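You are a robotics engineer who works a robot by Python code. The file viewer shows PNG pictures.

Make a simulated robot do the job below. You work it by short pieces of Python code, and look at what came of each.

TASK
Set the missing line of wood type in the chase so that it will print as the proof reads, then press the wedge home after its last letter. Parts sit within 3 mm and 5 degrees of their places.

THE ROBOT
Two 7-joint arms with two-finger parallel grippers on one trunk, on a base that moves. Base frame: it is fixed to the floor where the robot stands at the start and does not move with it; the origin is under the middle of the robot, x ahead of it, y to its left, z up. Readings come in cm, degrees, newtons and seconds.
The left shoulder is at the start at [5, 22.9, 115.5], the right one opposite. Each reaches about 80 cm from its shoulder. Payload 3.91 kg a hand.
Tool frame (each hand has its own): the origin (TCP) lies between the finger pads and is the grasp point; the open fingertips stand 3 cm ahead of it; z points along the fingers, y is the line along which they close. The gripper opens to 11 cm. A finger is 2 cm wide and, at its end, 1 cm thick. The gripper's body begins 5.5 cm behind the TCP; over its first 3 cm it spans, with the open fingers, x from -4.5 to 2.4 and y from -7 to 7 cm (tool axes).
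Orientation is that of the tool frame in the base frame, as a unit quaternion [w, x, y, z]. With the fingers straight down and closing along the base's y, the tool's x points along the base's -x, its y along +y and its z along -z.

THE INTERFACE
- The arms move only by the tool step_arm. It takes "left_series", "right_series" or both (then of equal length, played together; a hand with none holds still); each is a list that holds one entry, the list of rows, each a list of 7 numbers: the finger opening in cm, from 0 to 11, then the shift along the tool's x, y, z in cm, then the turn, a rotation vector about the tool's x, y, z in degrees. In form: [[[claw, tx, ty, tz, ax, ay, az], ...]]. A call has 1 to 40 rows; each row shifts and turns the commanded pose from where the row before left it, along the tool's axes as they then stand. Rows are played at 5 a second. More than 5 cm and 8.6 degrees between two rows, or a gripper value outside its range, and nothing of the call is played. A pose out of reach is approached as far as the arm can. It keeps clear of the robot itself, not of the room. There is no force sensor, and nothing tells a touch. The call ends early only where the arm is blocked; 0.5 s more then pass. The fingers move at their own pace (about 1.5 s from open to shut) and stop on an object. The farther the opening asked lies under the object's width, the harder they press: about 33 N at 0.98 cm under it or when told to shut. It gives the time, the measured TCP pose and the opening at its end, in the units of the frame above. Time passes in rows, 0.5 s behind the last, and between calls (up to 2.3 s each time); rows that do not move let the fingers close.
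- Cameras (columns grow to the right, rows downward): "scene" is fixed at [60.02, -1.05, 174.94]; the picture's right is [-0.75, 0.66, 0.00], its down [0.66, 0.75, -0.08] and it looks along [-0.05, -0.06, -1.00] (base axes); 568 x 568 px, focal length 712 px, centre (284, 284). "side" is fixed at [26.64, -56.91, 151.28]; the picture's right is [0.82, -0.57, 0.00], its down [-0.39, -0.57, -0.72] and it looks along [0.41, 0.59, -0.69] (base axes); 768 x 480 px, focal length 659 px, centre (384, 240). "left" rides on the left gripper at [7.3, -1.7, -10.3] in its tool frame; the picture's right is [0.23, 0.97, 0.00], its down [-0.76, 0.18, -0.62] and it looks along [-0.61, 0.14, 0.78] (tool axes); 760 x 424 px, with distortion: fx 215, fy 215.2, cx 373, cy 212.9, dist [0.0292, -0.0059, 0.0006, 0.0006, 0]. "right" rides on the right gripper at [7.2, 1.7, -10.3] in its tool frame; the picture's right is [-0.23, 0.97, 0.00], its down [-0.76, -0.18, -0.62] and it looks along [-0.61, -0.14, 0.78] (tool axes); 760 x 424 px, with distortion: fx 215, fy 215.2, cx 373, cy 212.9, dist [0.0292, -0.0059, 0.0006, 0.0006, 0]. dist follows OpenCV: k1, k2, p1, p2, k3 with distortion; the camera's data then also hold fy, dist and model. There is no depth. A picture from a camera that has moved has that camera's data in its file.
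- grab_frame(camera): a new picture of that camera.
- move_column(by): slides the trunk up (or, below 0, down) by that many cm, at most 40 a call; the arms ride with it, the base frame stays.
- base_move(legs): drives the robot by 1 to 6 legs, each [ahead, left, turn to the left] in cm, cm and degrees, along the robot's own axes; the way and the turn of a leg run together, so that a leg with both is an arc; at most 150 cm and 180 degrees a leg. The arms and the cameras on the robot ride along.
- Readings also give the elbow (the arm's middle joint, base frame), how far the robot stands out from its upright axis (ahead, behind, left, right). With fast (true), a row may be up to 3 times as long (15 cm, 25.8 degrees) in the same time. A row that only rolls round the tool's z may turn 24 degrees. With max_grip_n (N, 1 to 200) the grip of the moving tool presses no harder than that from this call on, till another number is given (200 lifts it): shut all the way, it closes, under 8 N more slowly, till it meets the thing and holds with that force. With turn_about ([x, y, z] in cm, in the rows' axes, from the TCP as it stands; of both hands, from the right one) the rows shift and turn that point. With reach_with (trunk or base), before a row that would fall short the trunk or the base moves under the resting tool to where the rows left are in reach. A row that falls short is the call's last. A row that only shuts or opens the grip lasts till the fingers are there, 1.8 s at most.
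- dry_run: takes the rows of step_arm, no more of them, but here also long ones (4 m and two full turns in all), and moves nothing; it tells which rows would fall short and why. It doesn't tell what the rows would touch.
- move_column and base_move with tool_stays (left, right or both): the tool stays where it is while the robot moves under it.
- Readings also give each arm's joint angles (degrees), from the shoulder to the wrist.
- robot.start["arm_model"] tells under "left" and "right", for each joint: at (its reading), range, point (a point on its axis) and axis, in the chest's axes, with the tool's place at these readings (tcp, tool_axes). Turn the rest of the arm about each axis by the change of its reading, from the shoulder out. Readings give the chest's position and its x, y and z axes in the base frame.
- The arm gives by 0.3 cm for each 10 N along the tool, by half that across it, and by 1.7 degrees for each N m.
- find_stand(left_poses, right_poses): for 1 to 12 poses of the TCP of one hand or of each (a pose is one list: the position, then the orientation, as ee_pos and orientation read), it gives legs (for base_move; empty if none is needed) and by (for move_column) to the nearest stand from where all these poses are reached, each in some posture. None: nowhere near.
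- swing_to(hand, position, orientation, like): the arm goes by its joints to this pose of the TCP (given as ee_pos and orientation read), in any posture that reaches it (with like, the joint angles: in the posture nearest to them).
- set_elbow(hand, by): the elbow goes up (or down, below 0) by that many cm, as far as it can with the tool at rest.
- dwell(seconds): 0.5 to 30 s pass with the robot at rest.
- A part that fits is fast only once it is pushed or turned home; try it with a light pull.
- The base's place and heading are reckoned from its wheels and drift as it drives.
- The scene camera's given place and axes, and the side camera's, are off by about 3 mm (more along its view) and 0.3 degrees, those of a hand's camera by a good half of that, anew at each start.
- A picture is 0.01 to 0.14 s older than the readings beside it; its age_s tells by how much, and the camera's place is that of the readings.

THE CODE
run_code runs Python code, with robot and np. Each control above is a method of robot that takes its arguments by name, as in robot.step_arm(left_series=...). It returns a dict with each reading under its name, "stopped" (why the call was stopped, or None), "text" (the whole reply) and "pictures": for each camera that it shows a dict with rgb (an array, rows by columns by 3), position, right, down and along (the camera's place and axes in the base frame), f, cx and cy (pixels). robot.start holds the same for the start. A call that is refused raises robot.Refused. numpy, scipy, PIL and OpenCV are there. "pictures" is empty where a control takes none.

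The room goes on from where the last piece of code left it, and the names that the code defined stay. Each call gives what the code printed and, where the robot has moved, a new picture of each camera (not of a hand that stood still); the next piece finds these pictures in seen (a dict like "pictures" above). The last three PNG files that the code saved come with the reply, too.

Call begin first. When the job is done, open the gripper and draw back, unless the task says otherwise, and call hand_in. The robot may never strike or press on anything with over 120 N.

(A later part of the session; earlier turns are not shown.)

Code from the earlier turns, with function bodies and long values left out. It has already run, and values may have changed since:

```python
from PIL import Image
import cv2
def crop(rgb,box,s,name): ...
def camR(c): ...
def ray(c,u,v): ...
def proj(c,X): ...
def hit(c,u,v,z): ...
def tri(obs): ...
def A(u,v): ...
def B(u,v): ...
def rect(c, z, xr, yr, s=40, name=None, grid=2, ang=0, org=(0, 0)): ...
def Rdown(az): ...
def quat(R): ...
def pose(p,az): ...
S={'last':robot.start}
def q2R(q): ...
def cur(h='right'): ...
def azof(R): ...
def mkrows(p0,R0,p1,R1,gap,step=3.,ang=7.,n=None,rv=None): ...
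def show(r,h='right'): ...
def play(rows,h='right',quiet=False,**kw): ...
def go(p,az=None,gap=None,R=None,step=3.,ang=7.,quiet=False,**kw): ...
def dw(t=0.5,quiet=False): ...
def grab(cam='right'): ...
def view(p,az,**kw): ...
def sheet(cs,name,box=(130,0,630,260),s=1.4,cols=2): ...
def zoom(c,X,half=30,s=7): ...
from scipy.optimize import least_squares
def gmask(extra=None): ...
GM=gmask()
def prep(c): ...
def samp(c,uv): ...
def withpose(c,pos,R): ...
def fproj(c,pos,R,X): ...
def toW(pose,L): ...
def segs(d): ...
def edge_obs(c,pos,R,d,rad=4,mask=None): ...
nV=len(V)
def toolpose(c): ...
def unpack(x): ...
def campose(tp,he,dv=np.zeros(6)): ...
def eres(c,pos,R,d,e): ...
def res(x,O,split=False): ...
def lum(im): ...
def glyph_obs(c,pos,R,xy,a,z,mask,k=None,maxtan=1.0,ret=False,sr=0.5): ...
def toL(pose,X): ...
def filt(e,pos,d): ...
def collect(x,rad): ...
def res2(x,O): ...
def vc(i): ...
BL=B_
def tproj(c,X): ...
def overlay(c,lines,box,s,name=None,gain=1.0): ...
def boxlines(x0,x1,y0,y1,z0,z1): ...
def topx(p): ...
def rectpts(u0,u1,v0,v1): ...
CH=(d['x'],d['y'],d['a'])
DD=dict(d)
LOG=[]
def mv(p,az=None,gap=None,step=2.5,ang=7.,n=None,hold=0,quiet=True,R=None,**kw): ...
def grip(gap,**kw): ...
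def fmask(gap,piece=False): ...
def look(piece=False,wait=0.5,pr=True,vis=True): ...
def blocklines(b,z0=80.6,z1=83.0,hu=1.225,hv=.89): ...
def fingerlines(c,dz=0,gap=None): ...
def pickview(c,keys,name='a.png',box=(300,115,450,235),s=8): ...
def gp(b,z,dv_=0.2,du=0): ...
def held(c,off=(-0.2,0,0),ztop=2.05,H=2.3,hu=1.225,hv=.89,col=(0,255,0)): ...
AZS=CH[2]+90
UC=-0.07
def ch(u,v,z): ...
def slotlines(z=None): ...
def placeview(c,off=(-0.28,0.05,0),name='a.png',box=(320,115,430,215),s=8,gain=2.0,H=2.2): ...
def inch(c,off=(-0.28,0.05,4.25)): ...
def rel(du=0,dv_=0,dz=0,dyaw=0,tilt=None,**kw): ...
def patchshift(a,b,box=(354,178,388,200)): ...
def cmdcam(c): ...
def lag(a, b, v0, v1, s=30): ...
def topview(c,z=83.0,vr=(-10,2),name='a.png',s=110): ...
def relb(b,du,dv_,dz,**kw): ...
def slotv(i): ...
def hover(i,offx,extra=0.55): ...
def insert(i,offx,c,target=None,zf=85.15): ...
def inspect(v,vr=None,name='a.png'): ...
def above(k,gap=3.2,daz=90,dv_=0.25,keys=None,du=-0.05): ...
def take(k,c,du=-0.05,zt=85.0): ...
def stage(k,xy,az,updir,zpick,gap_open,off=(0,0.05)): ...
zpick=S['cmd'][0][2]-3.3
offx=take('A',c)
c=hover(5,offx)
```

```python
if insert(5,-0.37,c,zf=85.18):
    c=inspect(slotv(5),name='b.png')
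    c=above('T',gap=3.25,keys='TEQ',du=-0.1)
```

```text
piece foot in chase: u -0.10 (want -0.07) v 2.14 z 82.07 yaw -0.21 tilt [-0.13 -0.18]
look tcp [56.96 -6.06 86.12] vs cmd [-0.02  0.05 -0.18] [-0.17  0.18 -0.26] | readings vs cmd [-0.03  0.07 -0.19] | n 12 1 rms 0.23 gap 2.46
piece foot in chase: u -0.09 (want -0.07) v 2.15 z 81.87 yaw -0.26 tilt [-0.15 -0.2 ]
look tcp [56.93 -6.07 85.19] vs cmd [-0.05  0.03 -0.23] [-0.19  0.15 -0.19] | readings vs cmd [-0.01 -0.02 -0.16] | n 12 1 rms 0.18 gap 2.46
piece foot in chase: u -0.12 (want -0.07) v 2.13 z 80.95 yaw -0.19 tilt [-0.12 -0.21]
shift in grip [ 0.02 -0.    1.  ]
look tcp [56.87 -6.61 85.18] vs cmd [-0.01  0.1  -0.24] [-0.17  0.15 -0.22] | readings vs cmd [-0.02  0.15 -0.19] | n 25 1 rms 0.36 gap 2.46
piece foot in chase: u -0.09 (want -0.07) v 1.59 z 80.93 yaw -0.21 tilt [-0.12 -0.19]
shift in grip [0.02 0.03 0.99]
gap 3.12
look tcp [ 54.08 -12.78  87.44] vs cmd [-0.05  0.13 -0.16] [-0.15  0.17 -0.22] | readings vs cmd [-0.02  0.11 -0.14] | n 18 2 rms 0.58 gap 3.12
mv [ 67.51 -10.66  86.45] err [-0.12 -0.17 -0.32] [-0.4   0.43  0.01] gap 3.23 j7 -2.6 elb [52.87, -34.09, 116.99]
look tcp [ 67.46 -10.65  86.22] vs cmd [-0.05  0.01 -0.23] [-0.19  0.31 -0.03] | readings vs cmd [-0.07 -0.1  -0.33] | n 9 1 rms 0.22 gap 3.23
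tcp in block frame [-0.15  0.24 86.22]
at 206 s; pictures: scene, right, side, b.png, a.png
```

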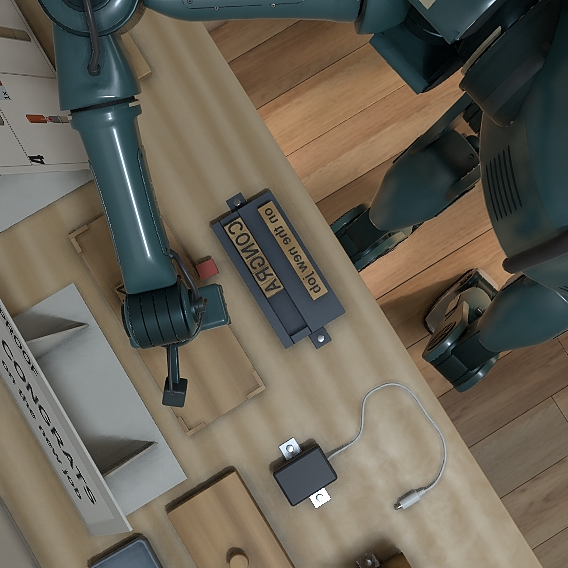

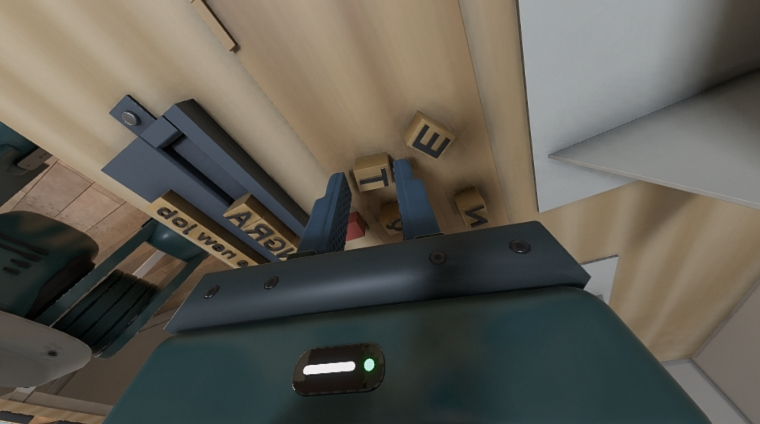

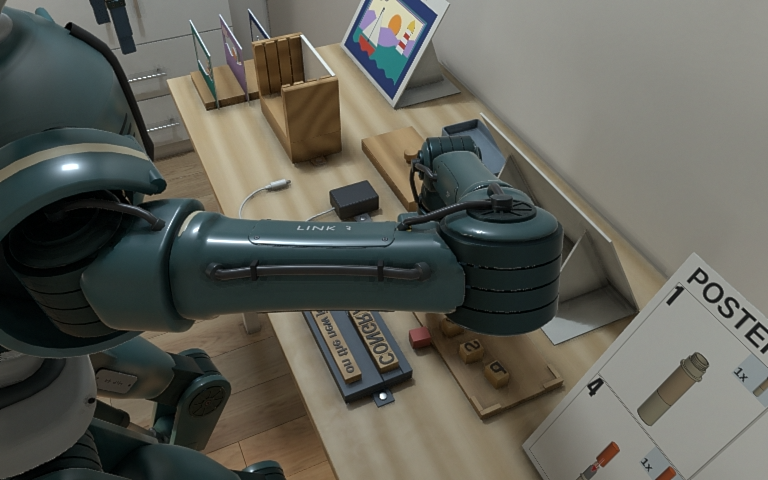

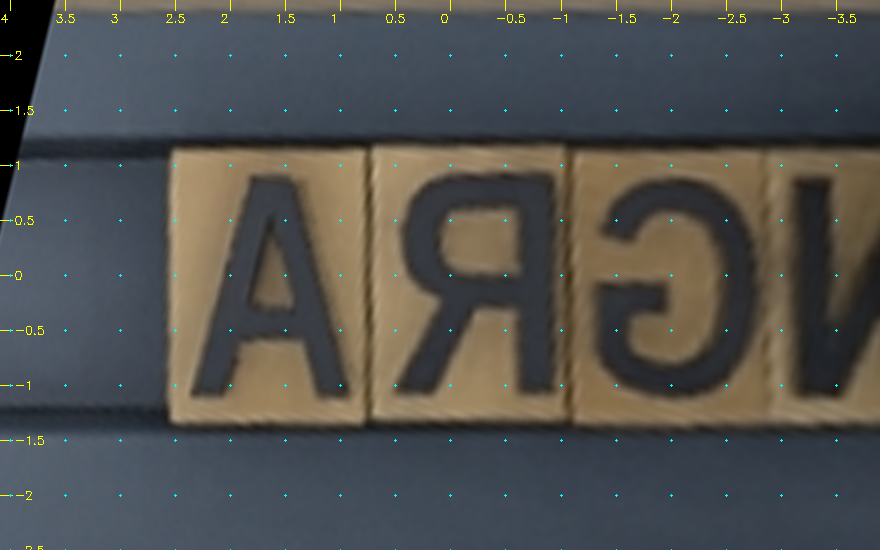

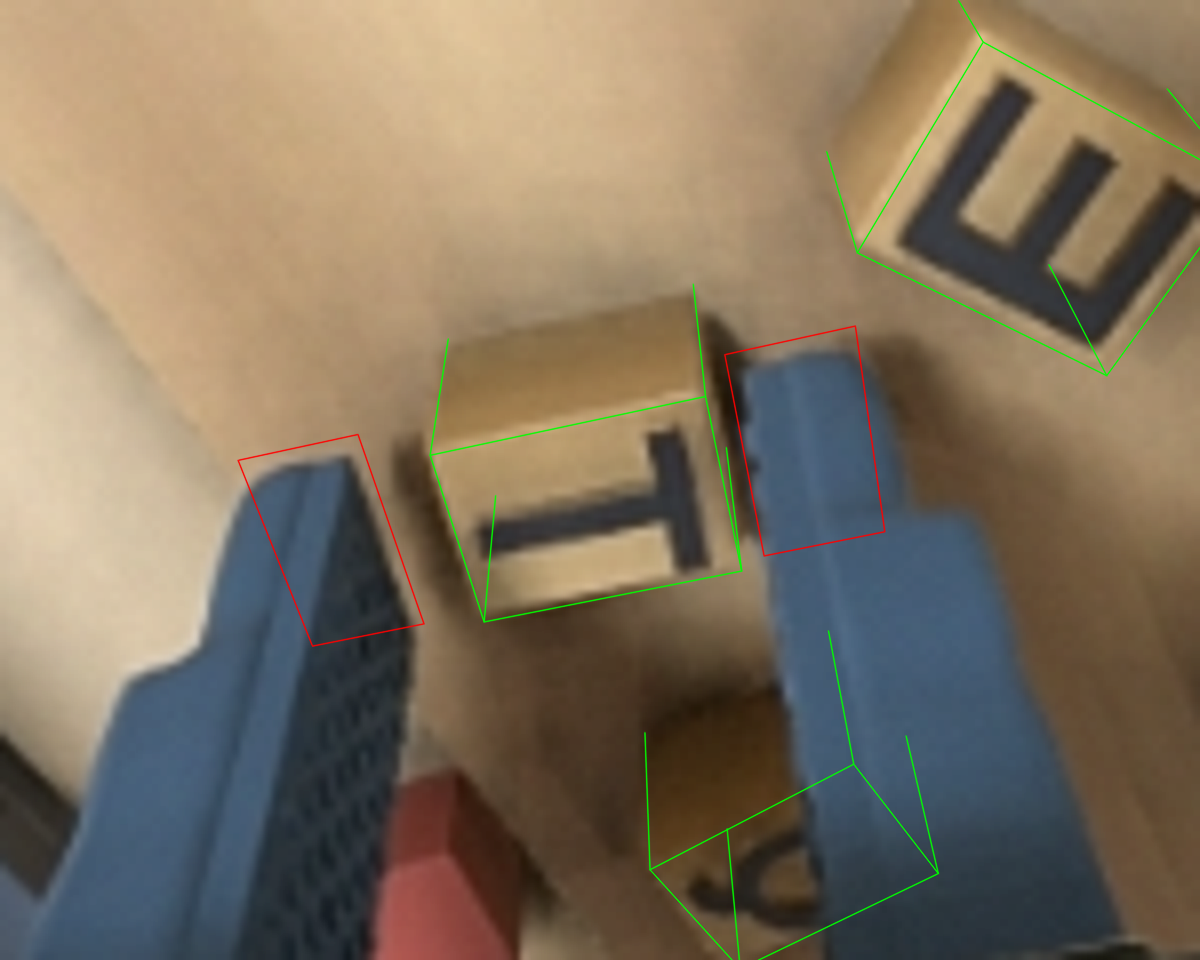

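```python
S['cmd']=(S['cmd'][0]+np.array([-0.03,0.05,-0.1]),S['cmd'][1])
offx=take('T',c,du=-0.06)
c=hover(6,offx)
```

```text
gap 2.46
look tcp [ 67.52 -10.73  85.06] vs cmd [-0.02 -0.08 -0.07] [-0.22  0.25 -0.05] | readings vs cmd [-0.04 -0.15 -0.11] | n 9 0 rms 0.18 gap 2.44
offx -0.20 ztop 2.06
look tcp [57.19 -4.5  86.38] vs cmd [-0.06 -0.03 -0.12] [-0.08  0.08 -0.01] | readings vs cmd [-0.09 -0.05 -0.18] | n 9 0 rms 0.29 gap 2.44
piece foot in chase: u -0.12 (want -0.07) v 3.90 z 82.13 yaw -0.01 tilt [-0.06 -0.09]
at 213 s; pictures: scene, right, side, a.png
```

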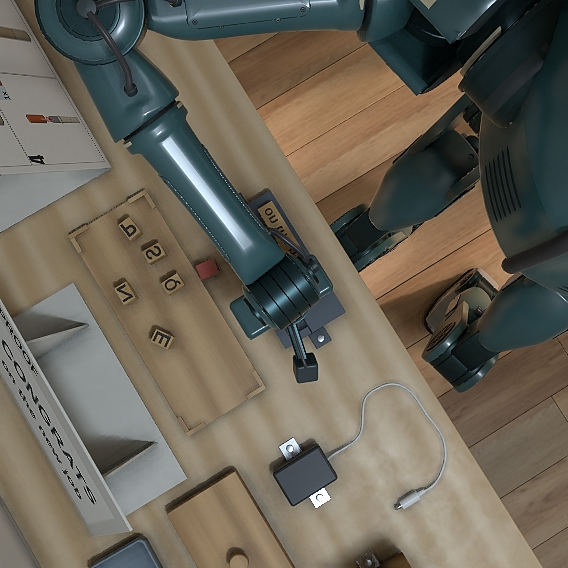

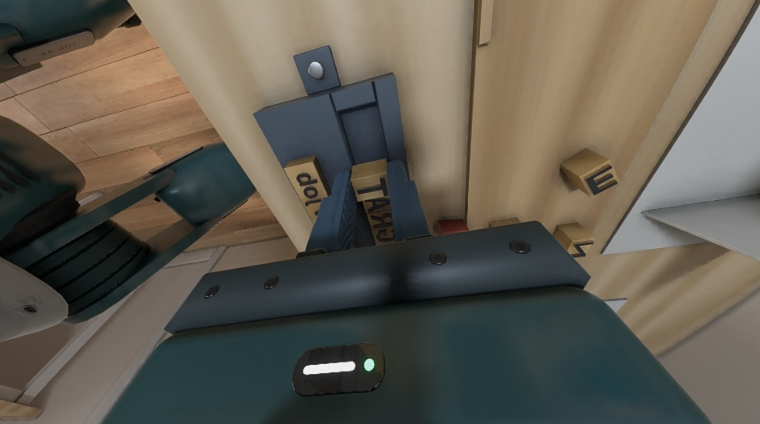

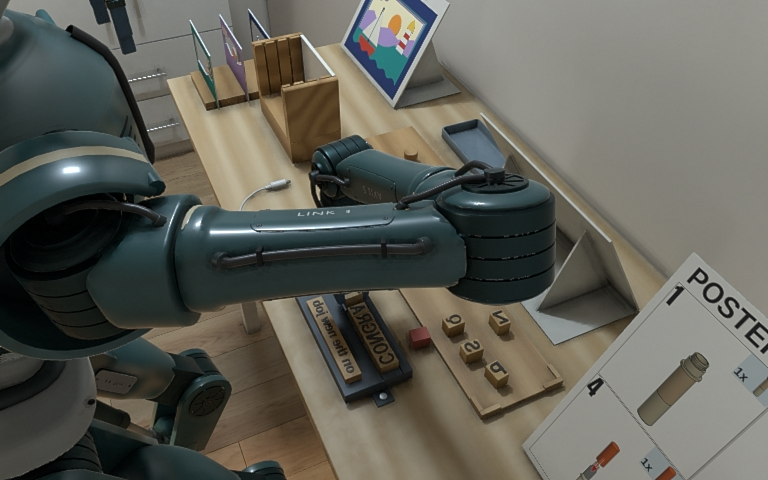

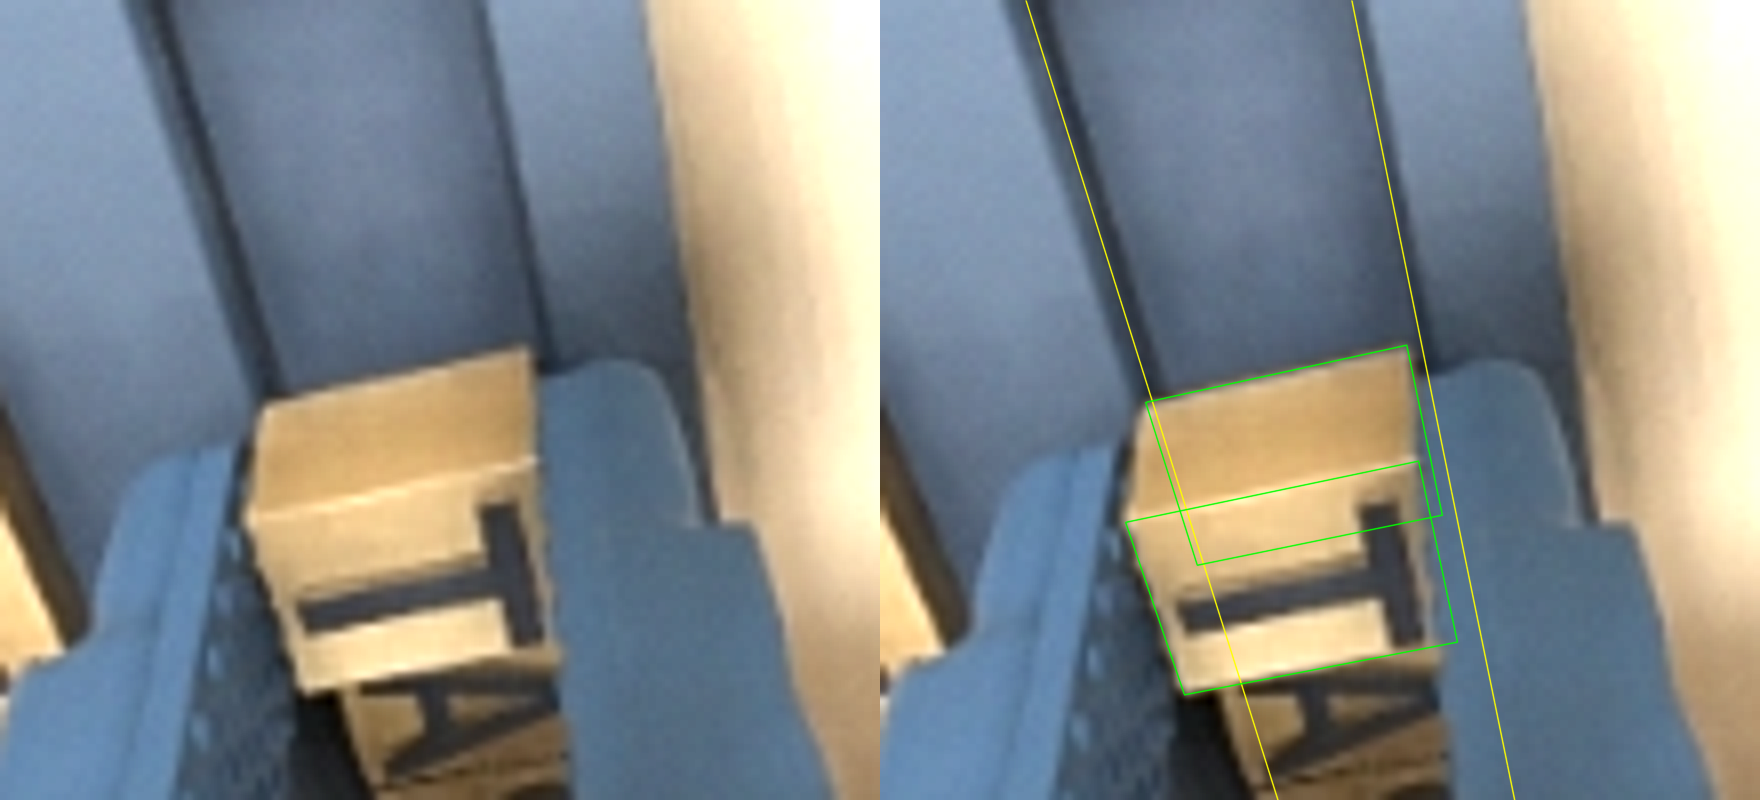

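```python
if insert(6,-0.19,c,target=slotv(6)-0.05,zf=85.22):
    c=inspect(slotv(6),name='b.png')
    mv(gp(BL['S'],86.9,-5.6,-1.9),BL['S'][2]+90,3.4) if False else None
    mv(gp(BL['S'],88,-5.0,-1.7),BL['S'][2]+90,3.4)
    mv(gp(BL['S'],86.7,-5.0,-1.7),step=0.7)
    cS=look()
    a=rect(cS,83.05,(-1.6,1.6),(-1.3,1.3),200,None,0,BL['S'][2],BL['S'][:2])
    Image.fromarray(np.hstack([a[:,::-1],a[::-1]])).save('c.png')
    c=above('S',gap=3.4,keys='SPQ')
```

```text
piece foot in chase: u -0.12 (want -0.07) v 3.91 z 82.13 yaw -0.01 tilt [-0.06 -0.09]
look tcp [57.23 -4.49 86.18] vs cmd [-0.05 -0.02 -0.12] [-0.08  0.08  0.01] | readings vs cmd [-0.07 -0.02 -0.18] | n 9 0 rms 0.26 gap 2.43
piece foot in chase: u -0.08 (want -0.07) v 3.92 z 81.93 yaw 0.01 tilt [-0.06 -0.09]
look tcp [57.22 -4.46 85.38] vs cmd [-0.06  0.02 -0.04] [-0.15  0.1   0.02] | readings vs cmd [-0.07  0.02 -0.06] | n 8 0 rms 0.22 gap 2.43
piece foot in chase: u -0.10 (want -0.07) v 3.95 z 81.13 yaw 0.02 tilt [-0.07 -0.17]
shift in grip [-0.02 -0.04  0.99]
look tcp [57.14 -5.16 85.3 ] vs cmd [-0.03 -0.01 -0.12] [-0.04  0.12  0.05] | readings vs cmd [ 0.   -0.02 -0.18] | n 10 0 rms 0.24 gap 2.43
piece foot in chase: u -0.06 (want -0.07) v 3.25 z 81.05 yaw 0.05 tilt [-0.11 -0.06]
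shift in grip [0.01 0.03 0.98]
gap 3.11
look tcp [ 54.5  -11.15  87.41] vs cmd [ 0.06 -0.01 -0.19] [-0.01  0.24 -0.07] | readings vs cmd [-0.01  0.03 -0.08] | n 23 2 rms 0.38 gap 3.11
look tcp [ 62.83 -25.09  86.66] vs cmd [-0.09 -0.11 -0.04] [-0.07  0.11 -0.09] | readings vs cmd [-0.13 -0.11 -0.06] | n 0 1 rms 0.08 gap 3.39
mv [ 65.58 -20.15  86.45] err [-0.12 -0.13 -0.18] [-0.16  0.02 -0.11] gap 3.39 j7 -28.8 elb [46.21, -39.94, 117.44]
look tcp [ 65.49 -20.25  86.33] vs cmd [-0.1  -0.09 -0.12] [-0.05  0.1  -0.1 ] | readings vs cmd [-0.13 -0.14 -0.15] | n 1 2 rms 0.36 gap 3.39
tcp in block frame [-0.13  0.14 86.33]
at 228 s; pictures: scene, right, side, b.png, c.png, a.png
```

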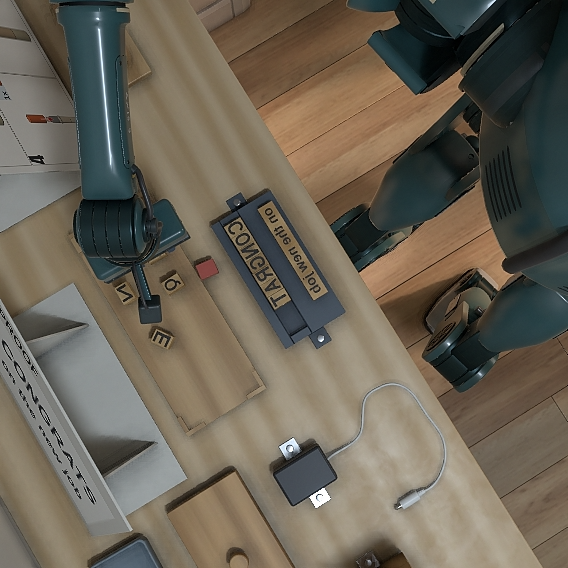

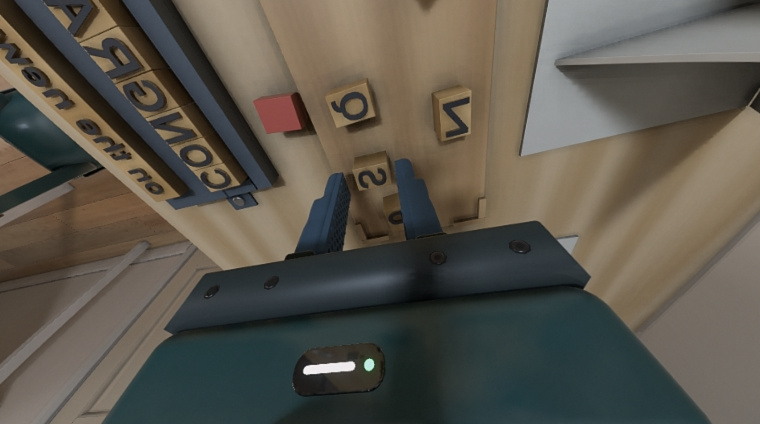

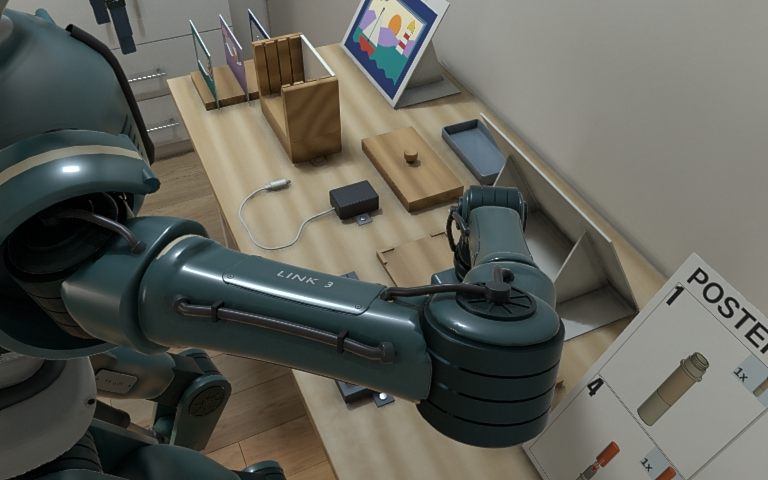

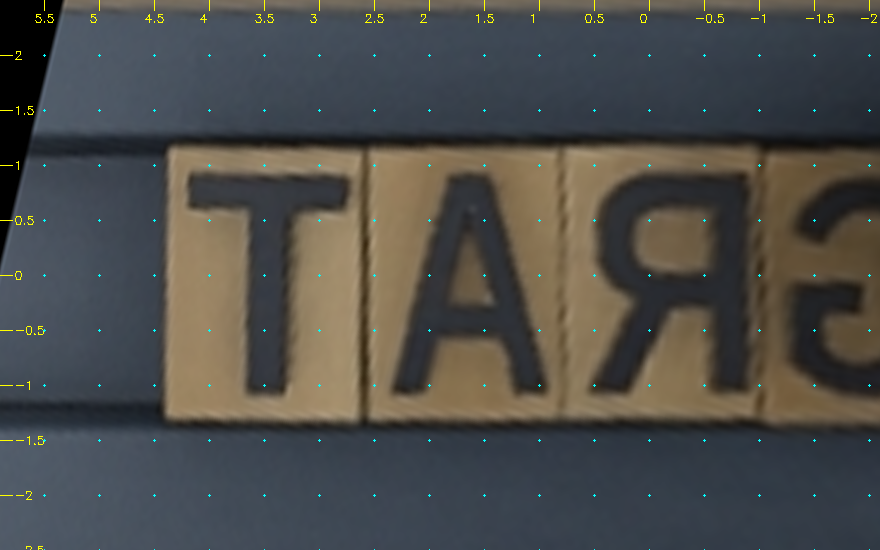

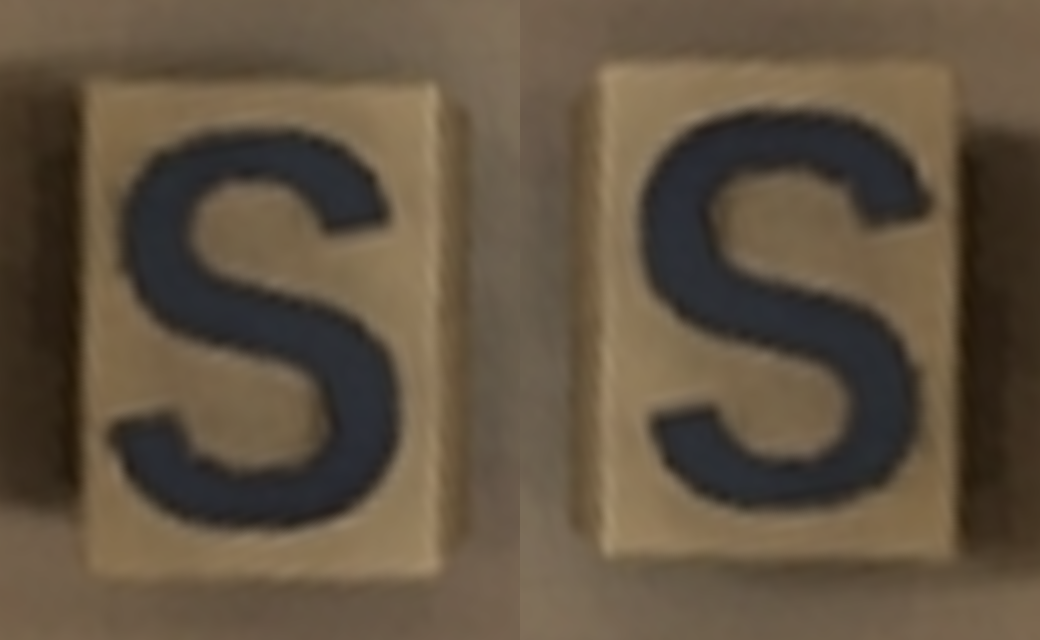

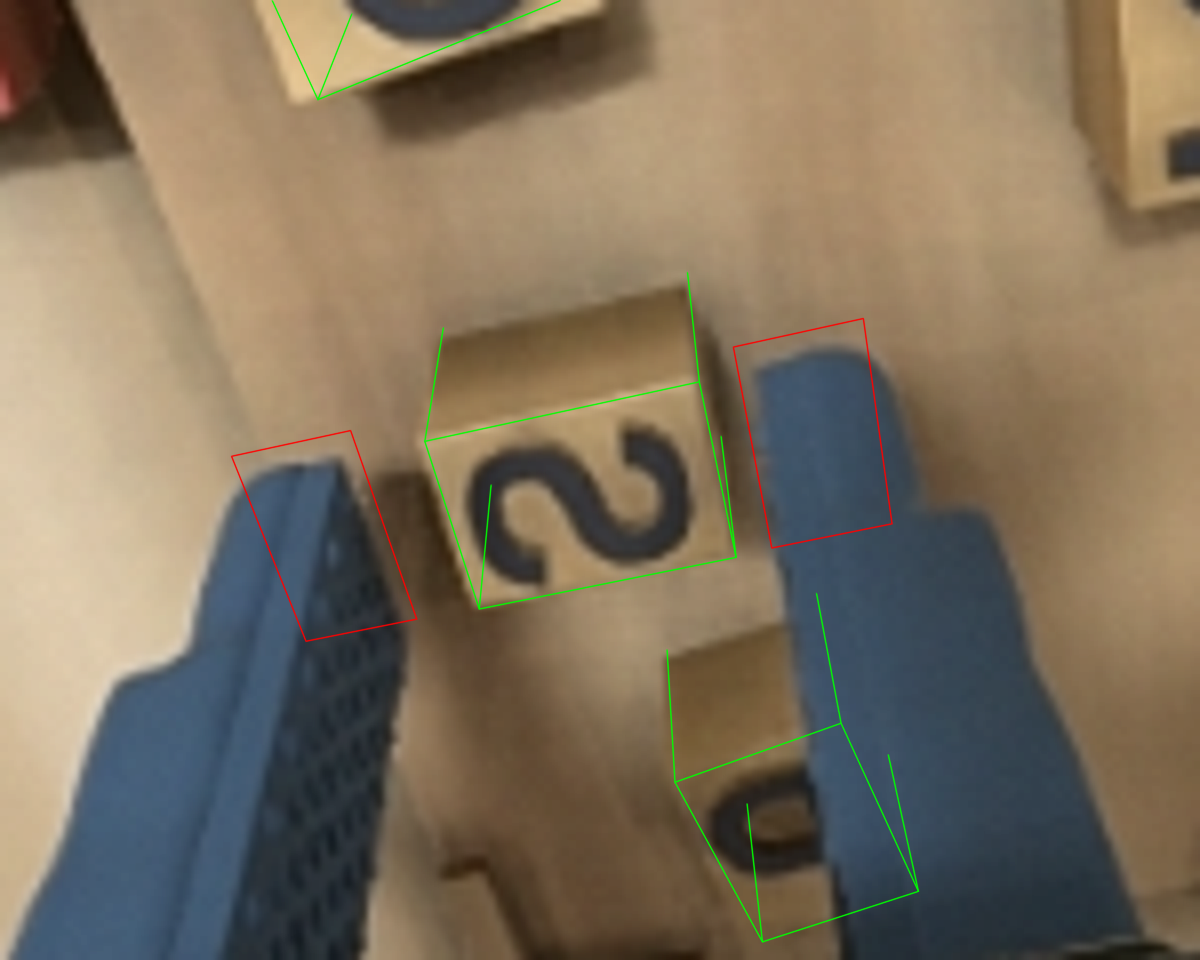

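```python
relb(BL['S'],0,0.14,0,n=2)
offx=take('S',c,du=-0.09)
c=hover(7,offx,extra=0.75)
```

```text
gap 2.44
look tcp [ 65.55 -20.11  84.99] vs cmd [-0.09 -0.09 -0.13] [-0.06  0.07 -0.11] | readings vs cmd [-0.04 -0.09 -0.1 ] | n 0 2 rms 0.38 gap 2.43
offx -0.29 ztop 1.99
look tcp [57.59 -2.4  86.39] vs cmd [ 0.    0.   -0.11] [-0.13  0.22 -0.05] | readings vs cmd [-0.07  0.01 -0.17] | n 2 0 rms 0.25 gap 2.43
piece foot in chase: u -0.08 (want -0.07) v 5.94 z 82.14 yaw -0.05 tilt [-0.2  -0.16]
at 235 s; pictures: scene, right, side, a.png
```

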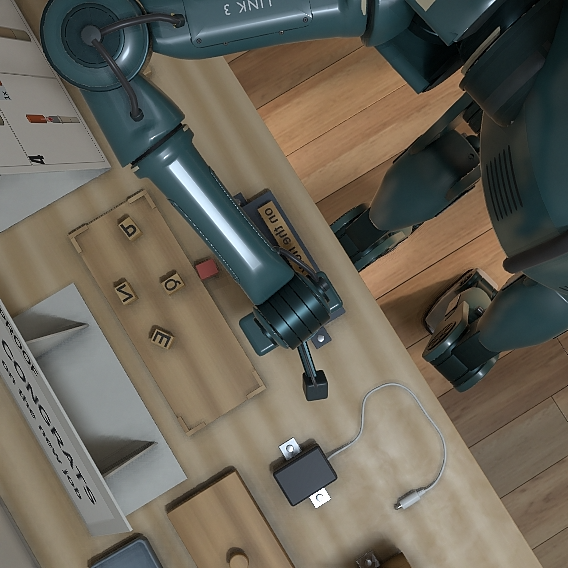

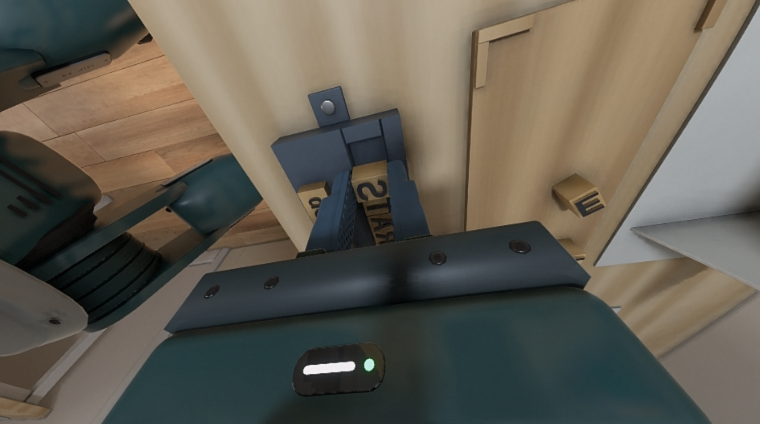

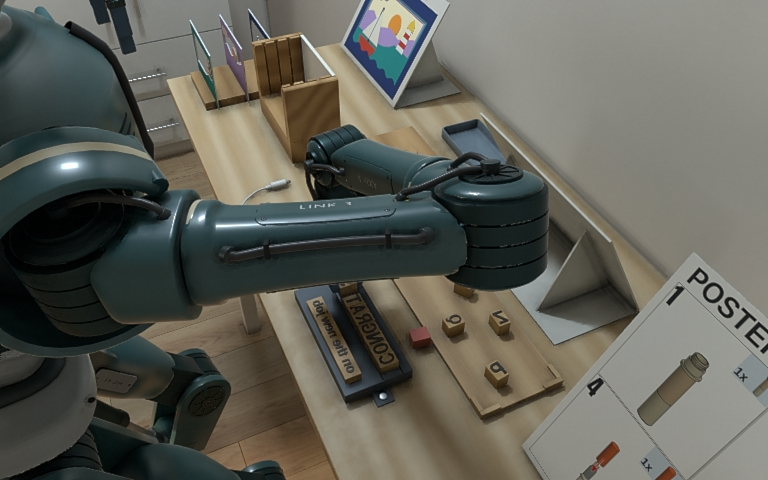

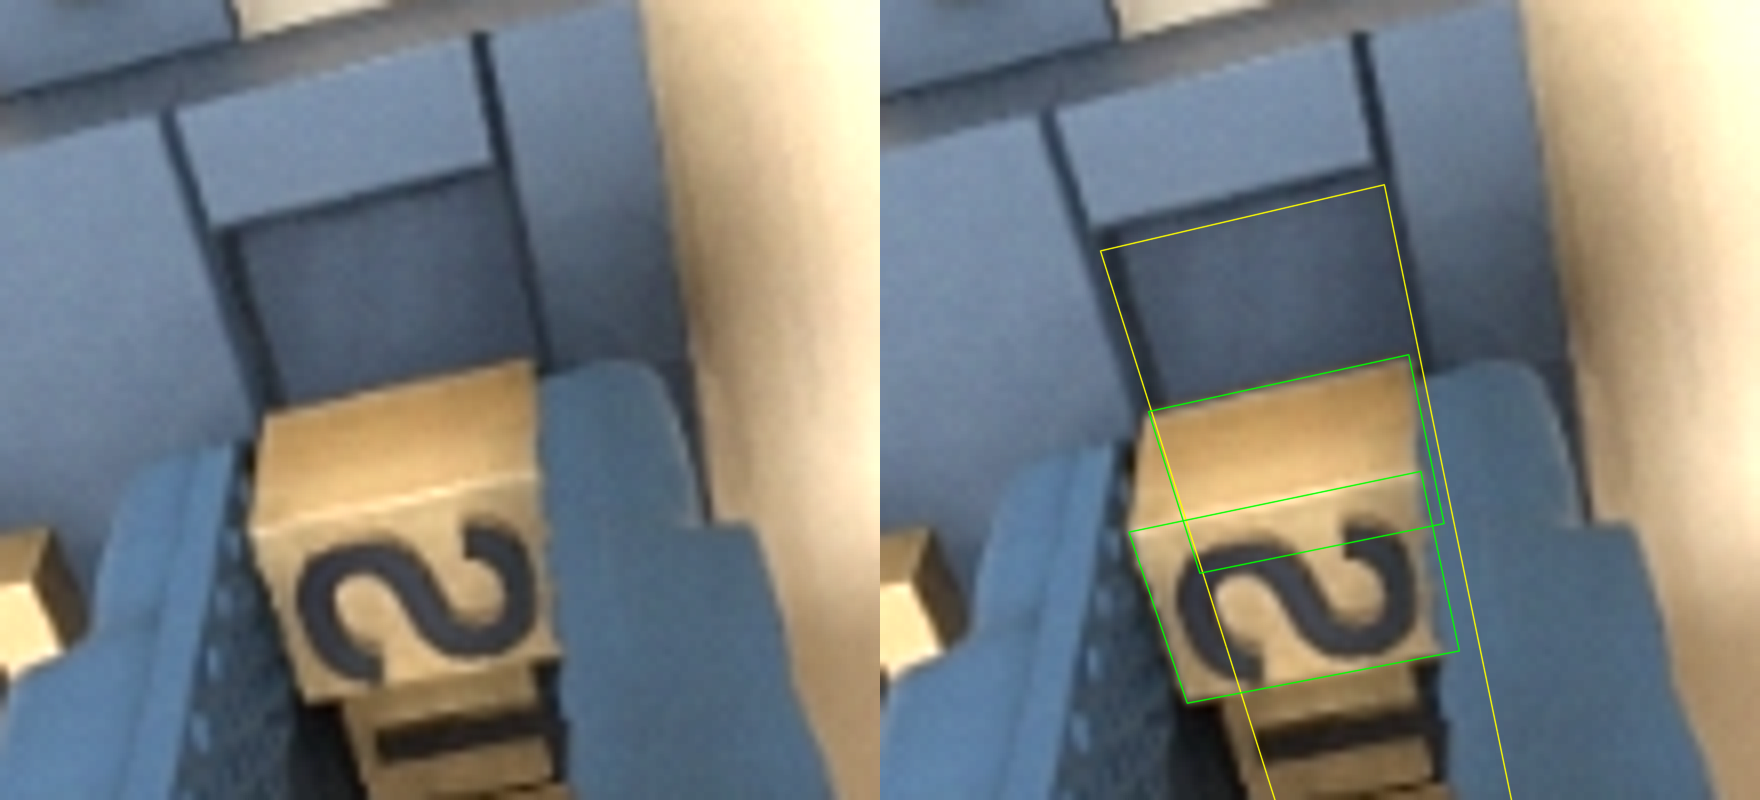

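```python
if insert(7,-0.3,c,target=slotv(7)-0.03,zf=85.18):
    mv(ch(UC-1.7,1.0,87.6),AZS)
    cG=look()
    a=rect(cG,83.05,(-2.5,2.5),(1,10),120,None,0.5,CH[2],CH[:2]);b=rect(cG,DD['h'],(-2.5,2.5),(1,10),120,None,0.5,CH[2],CH[:2])
    Image.fromarray(np.vstack([a,b])).save('a.png')
```

```text
piece foot in chase: u -0.08 (want -0.07) v 5.93 z 82.14 yaw -0.05 tilt [-0.2  -0.16]
look tcp [57.62 -2.42 86.22] vs cmd [ 0.02 -0.02 -0.08] [-0.14  0.23 -0.07] | readings vs cmd [ 0.1  -0.03 -0.11] | n 2 0 rms 0.20 gap 2.43
piece foot in chase: u -0.05 (want -0.07) v 5.91 z 81.97 yaw -0.07 tilt [-0.2  -0.18]
look tcp [57.55 -2.48 85.37] vs cmd [-0.05 -0.07 -0.05] [-0.13  0.21 -0.04] | readings vs cmd [-0.05 -0.11 -0.07] | n 2 0 rms 0.09 gap 2.43
piece foot in chase: u -0.11 (want -0.07) v 5.85 z 81.12 yaw -0.04 tilt [-0.19 -0.16]
shift in grip [-0.01 -0.08  0.99]
look tcp [57.47 -3.2  85.33] vs cmd [-0.   -0.05 -0.09] [-0.07  0.22 -0.07] | readings vs cmd [-0.06 -0.07 -0.14] | n 5 0 rms 0.22 gap 2.43
piece foot in chase: u -0.07 (want -0.07) v 5.12 z 81.08 yaw -0.07 tilt [-0.21 -0.11]
shift in grip [ 0.   -0.02  0.99]
gap 3.11
look tcp [55.09 -7.3  87.49] vs cmd [ 0.   -0.01 -0.11] [-0.13  0.23 -0.09] | readings vs cmd [ 0.03  0.   -0.16] | n 28 0 rms 0.22 gap 3.11
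at 244 s; pictures: scene, right, side, a.png
```

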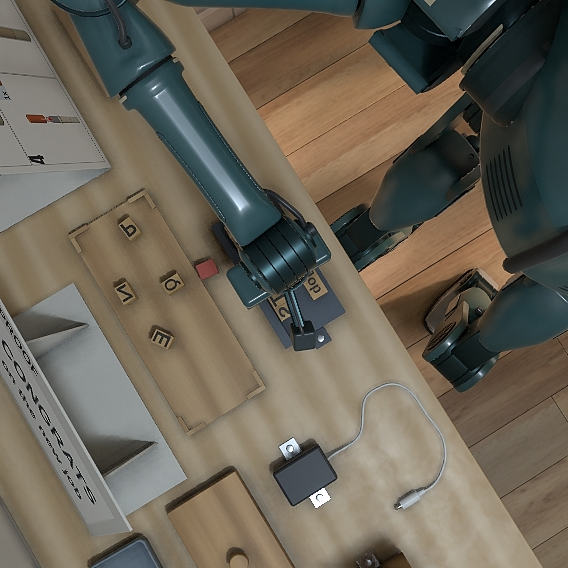

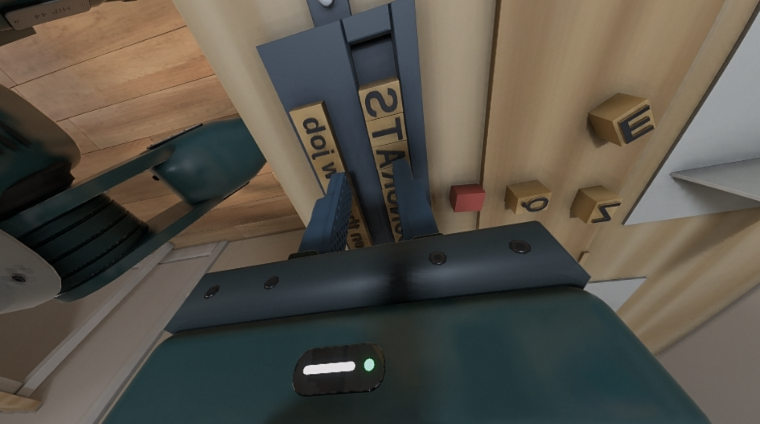

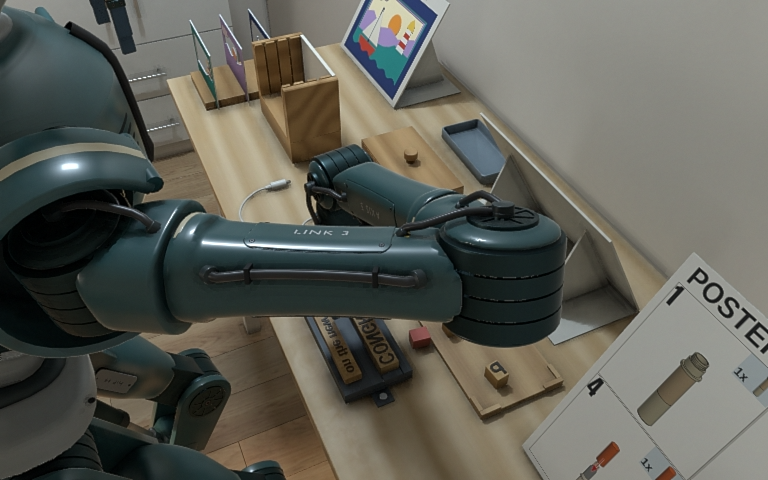

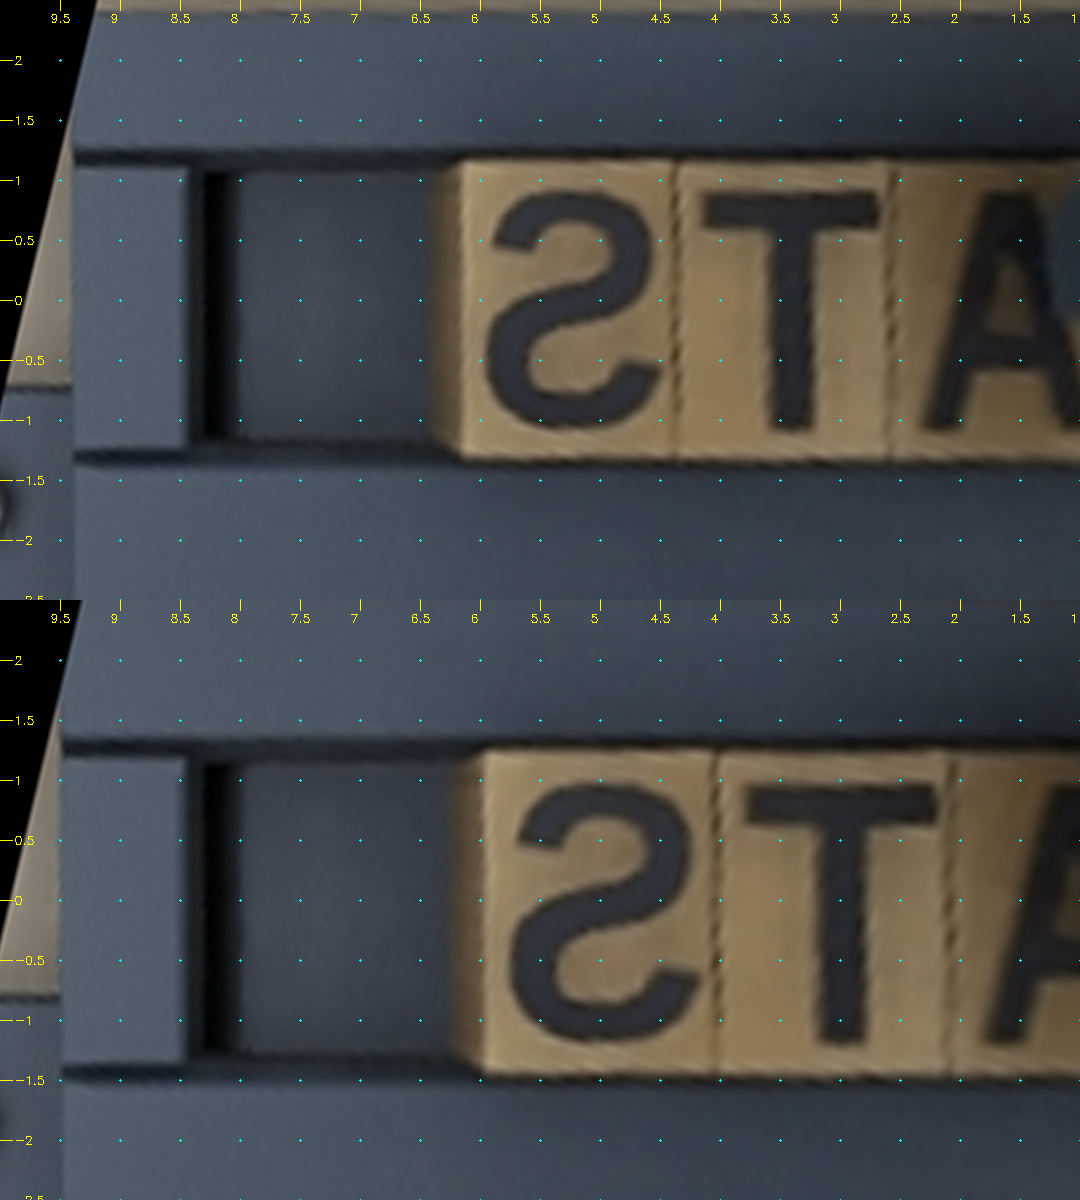

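```python
cands=[vc(i) for i in range(nV)]+LOG
def redmask(c):
    im=c['rgb'].astype(float); return (im[...,0]-im[...,1])/(im[...,0]+im[...,1]+1)
good=[]
for n_,c in enumerate(cands):
    pts=toW((61.7,-14.4,-15),np.array([(a,b,z) for a in(-1.6,1.6) for b in(-1.4,1.4) for z in(80,82.3)]))
    if (((pts-c['position'])@camR(c))[:,2]<2).any(): continue
    uv=proj(c,pts)
    if uv.min()<3 or uv[:,0].max()>756 or uv[:,1].max()>420: continue
    m=c.get('mask',GM)
    if m[uv[:,1].astype(int),uv[:,0].astype(int)].any(): continue
    if any(np.linalg.norm(c['position']-g['position'])<2.5 for g in good): continue
    good.append(c)
print(len(good))
def wpts(w):
    x,y,a,hu,hv,hb,zt,zm,zb=w
    return toW((x,y,a),np.array([(s*hu,t*h,z) for s in(-1,1) for t in(-1,1) for h,z in((hv,zt),(hv,zm),(hb,zb))]))
# silhouette contours
CT=[]
for c in good:
    u,v=proj(c,(61.7,-14.4,81.3)); s=4;h=45
    x0,y0=int(u)-h,int(v)-h
    patch=np.array(Image.fromarray(c['rgb']).crop((x0,y0,x0+2*h,y0+2*h)).resize((2*h*s,2*h*s),Image.BICUBIC)).astype(float)
    q=(patch[...,0]-patch[...,1])/(patch[...,0]+patch[...,1]+1)
    m=(q>0.235).astype(np.uint8)
    n,lab,st,ce=cv2.connectedComponentsWithStats(m); j=lab[h*s,h*s]
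    cs,_=cv2.findContours((lab==j).astype(np.uint8),cv2.RETR_EXTERNAL,cv2.CHAIN_APPROX_NONE)
    ct=max(cs,key=len)[:,0].astype(float); ct=ct[::max(1,len(ct)//50)]
    CT.append((ct+0.5)/s-0.5+np.array([x0,y0]))
def wres(w):
    X=wpts(w);r=[]
    for c,ct in zip(good,CT):
        uv=proj(c,X);hull=uv[cv2.convexHull(uv.astype(np.float32),returnPoints=False)[:,0]]
        e=np.roll(hull,-1,0)-hull;nn=np.stack([e[:,1],-e[:,0]],1);nn/=np.linalg.norm(nn,axis=1)[:,None]+1e-9
        nn*=np.sign(((hull-hull.mean(0))*nn).sum(1))[:,None]
        r.append(((ct[:,None]-hull[None])*nn[None]).sum(2).max(1))
    return np.concatenate(r)
w0=[61.7,-14.4,-15,1.23,1.05,0.8,82.1,81.2,80.1]
so=least_squares(wres,w0,loss='soft_l1',f_scale=0.4);WG=so.x;print(WG,np.std(so.fun))
def wl(w):
    X=wpts(w).reshape(4,3,3);o=[0,1,3,2,0]
    return [X[o,i] for i in range(3)]+[X[i] for i in range(4)]
ims=[]
for c in good[:20]:
    u,v=proj(c,(61.7,-14.4,81.3));u=int(u);v=int(v)
    ims.append(overlay(c,[(proj(c,l),(0,255,0)) for l in wl(WG)],(u-32,v-32,u+32,v+32),5,None,1.3))
while len(ims)%5: ims.append(ims[0]*0)
Image.fromarray(np.vstack([np.hstack(ims[i:i+5]) for i in range(0,len(ims),5)])).save('a.png')
```

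```text
12
[ 61.72 -14.41 -16.84   1.19   0.97   0.75  81.89  81.23  80.19] 1.3060288937604618
at 244 s; pictures: a.png
```

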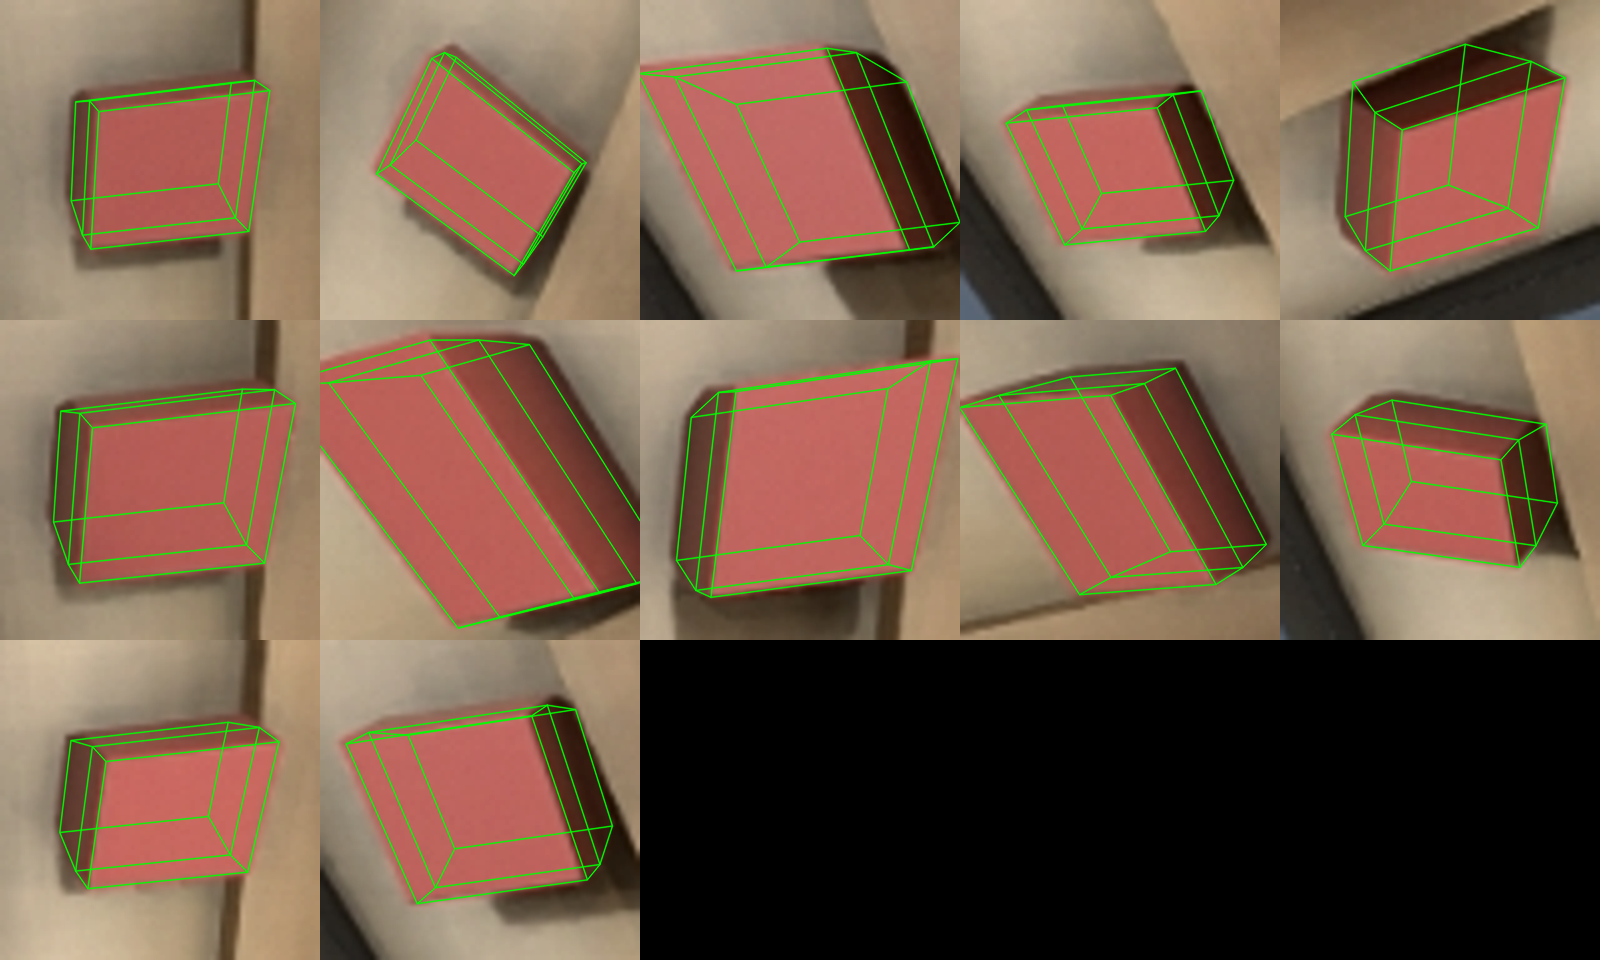

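```python
wb=[61.72,-14.37,-16.8]
mv(gp(wb,88,0,0),163.2,3.5)
mv(gp(wb,86.6,-1.7,-0.2),step=0.7)   # camera on the wedge's axis
cw1=look()
mv(gp(wb,87.6,-5.5,-1.7),73.2)
mv(gp(wb,86.8,-5.5,-1.7),step=0.7)
cw2=look()
def vrect(c,b,u,vr,zr,s=200):
    H=int((zr[1]-zr[0])*s);W_=int((vr[1]-vr[0])*s)
    Z,Vv=np.meshgrid(zr[1]-(np.arange(H)+.5)/s,vr[1]-(np.arange(W_)+.5)/s,indexing='ij')
    uv=proj(c,toW(b,np.stack([np.full_like(Z,u),Vv,Z],-1))).astype(np.float32)
    im=np.ascontiguousarray(np.clip(cv2.remap(c['rgb'],uv[...,0],uv[...,1],cv2.INTER_CUBIC)*1.6,0,255).astype(np.uint8))
    for z in np.arange(np.ceil(zr[0]*2)/2,zr[1],.5):
        cv2.putText(im,'%g'%z,(2,int((zr[1]-z)*s)+4),0,0.4,(255,255,0),1)
        for v in np.arange(np.ceil(vr[0]*2)/2,vr[1],.5): cv2.circle(im,(int((vr[1]-v)*s),int((zr[1]-z)*s)),1,(0,255,255),-1)
    return im
Image.fromarray(np.hstack([vrect(cw1,wb,-1.25,(-1.75,1.75),(79.25,82.75)),rect(cw2,82.0,(-1.75,1.75),(-1.75,1.75),200,None,0.5,wb[2],wb[:2])])).save('b.png')
u,v=proj(cw1,(61.7,-14.4,81.3));overlay(cw1,[],(int(u)-40,int(v)-40,int(u)+40,int(v)+40),9,'c.png',1.5)
```

```text
look tcp [ 61.02 -16.04  86.53] vs cmd [-0.02 -0.1  -0.07] [-0.1   0.2  -0.23] | readings vs cmd [-0.05 -0.15 -0.11] | n 38 0 rms 0.11 gap 3.52
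look tcp [ 58.35 -19.27  86.67] vs cmd [-0.16 -0.12 -0.13] [-0.13  0.2  -0.34] | readings vs cmd [-0.06 -0.09 -0.15] | n 0 2 rms 0.37 gap 3.52
at 253 s; pictures: scene, right, side, b.png, c.png
```

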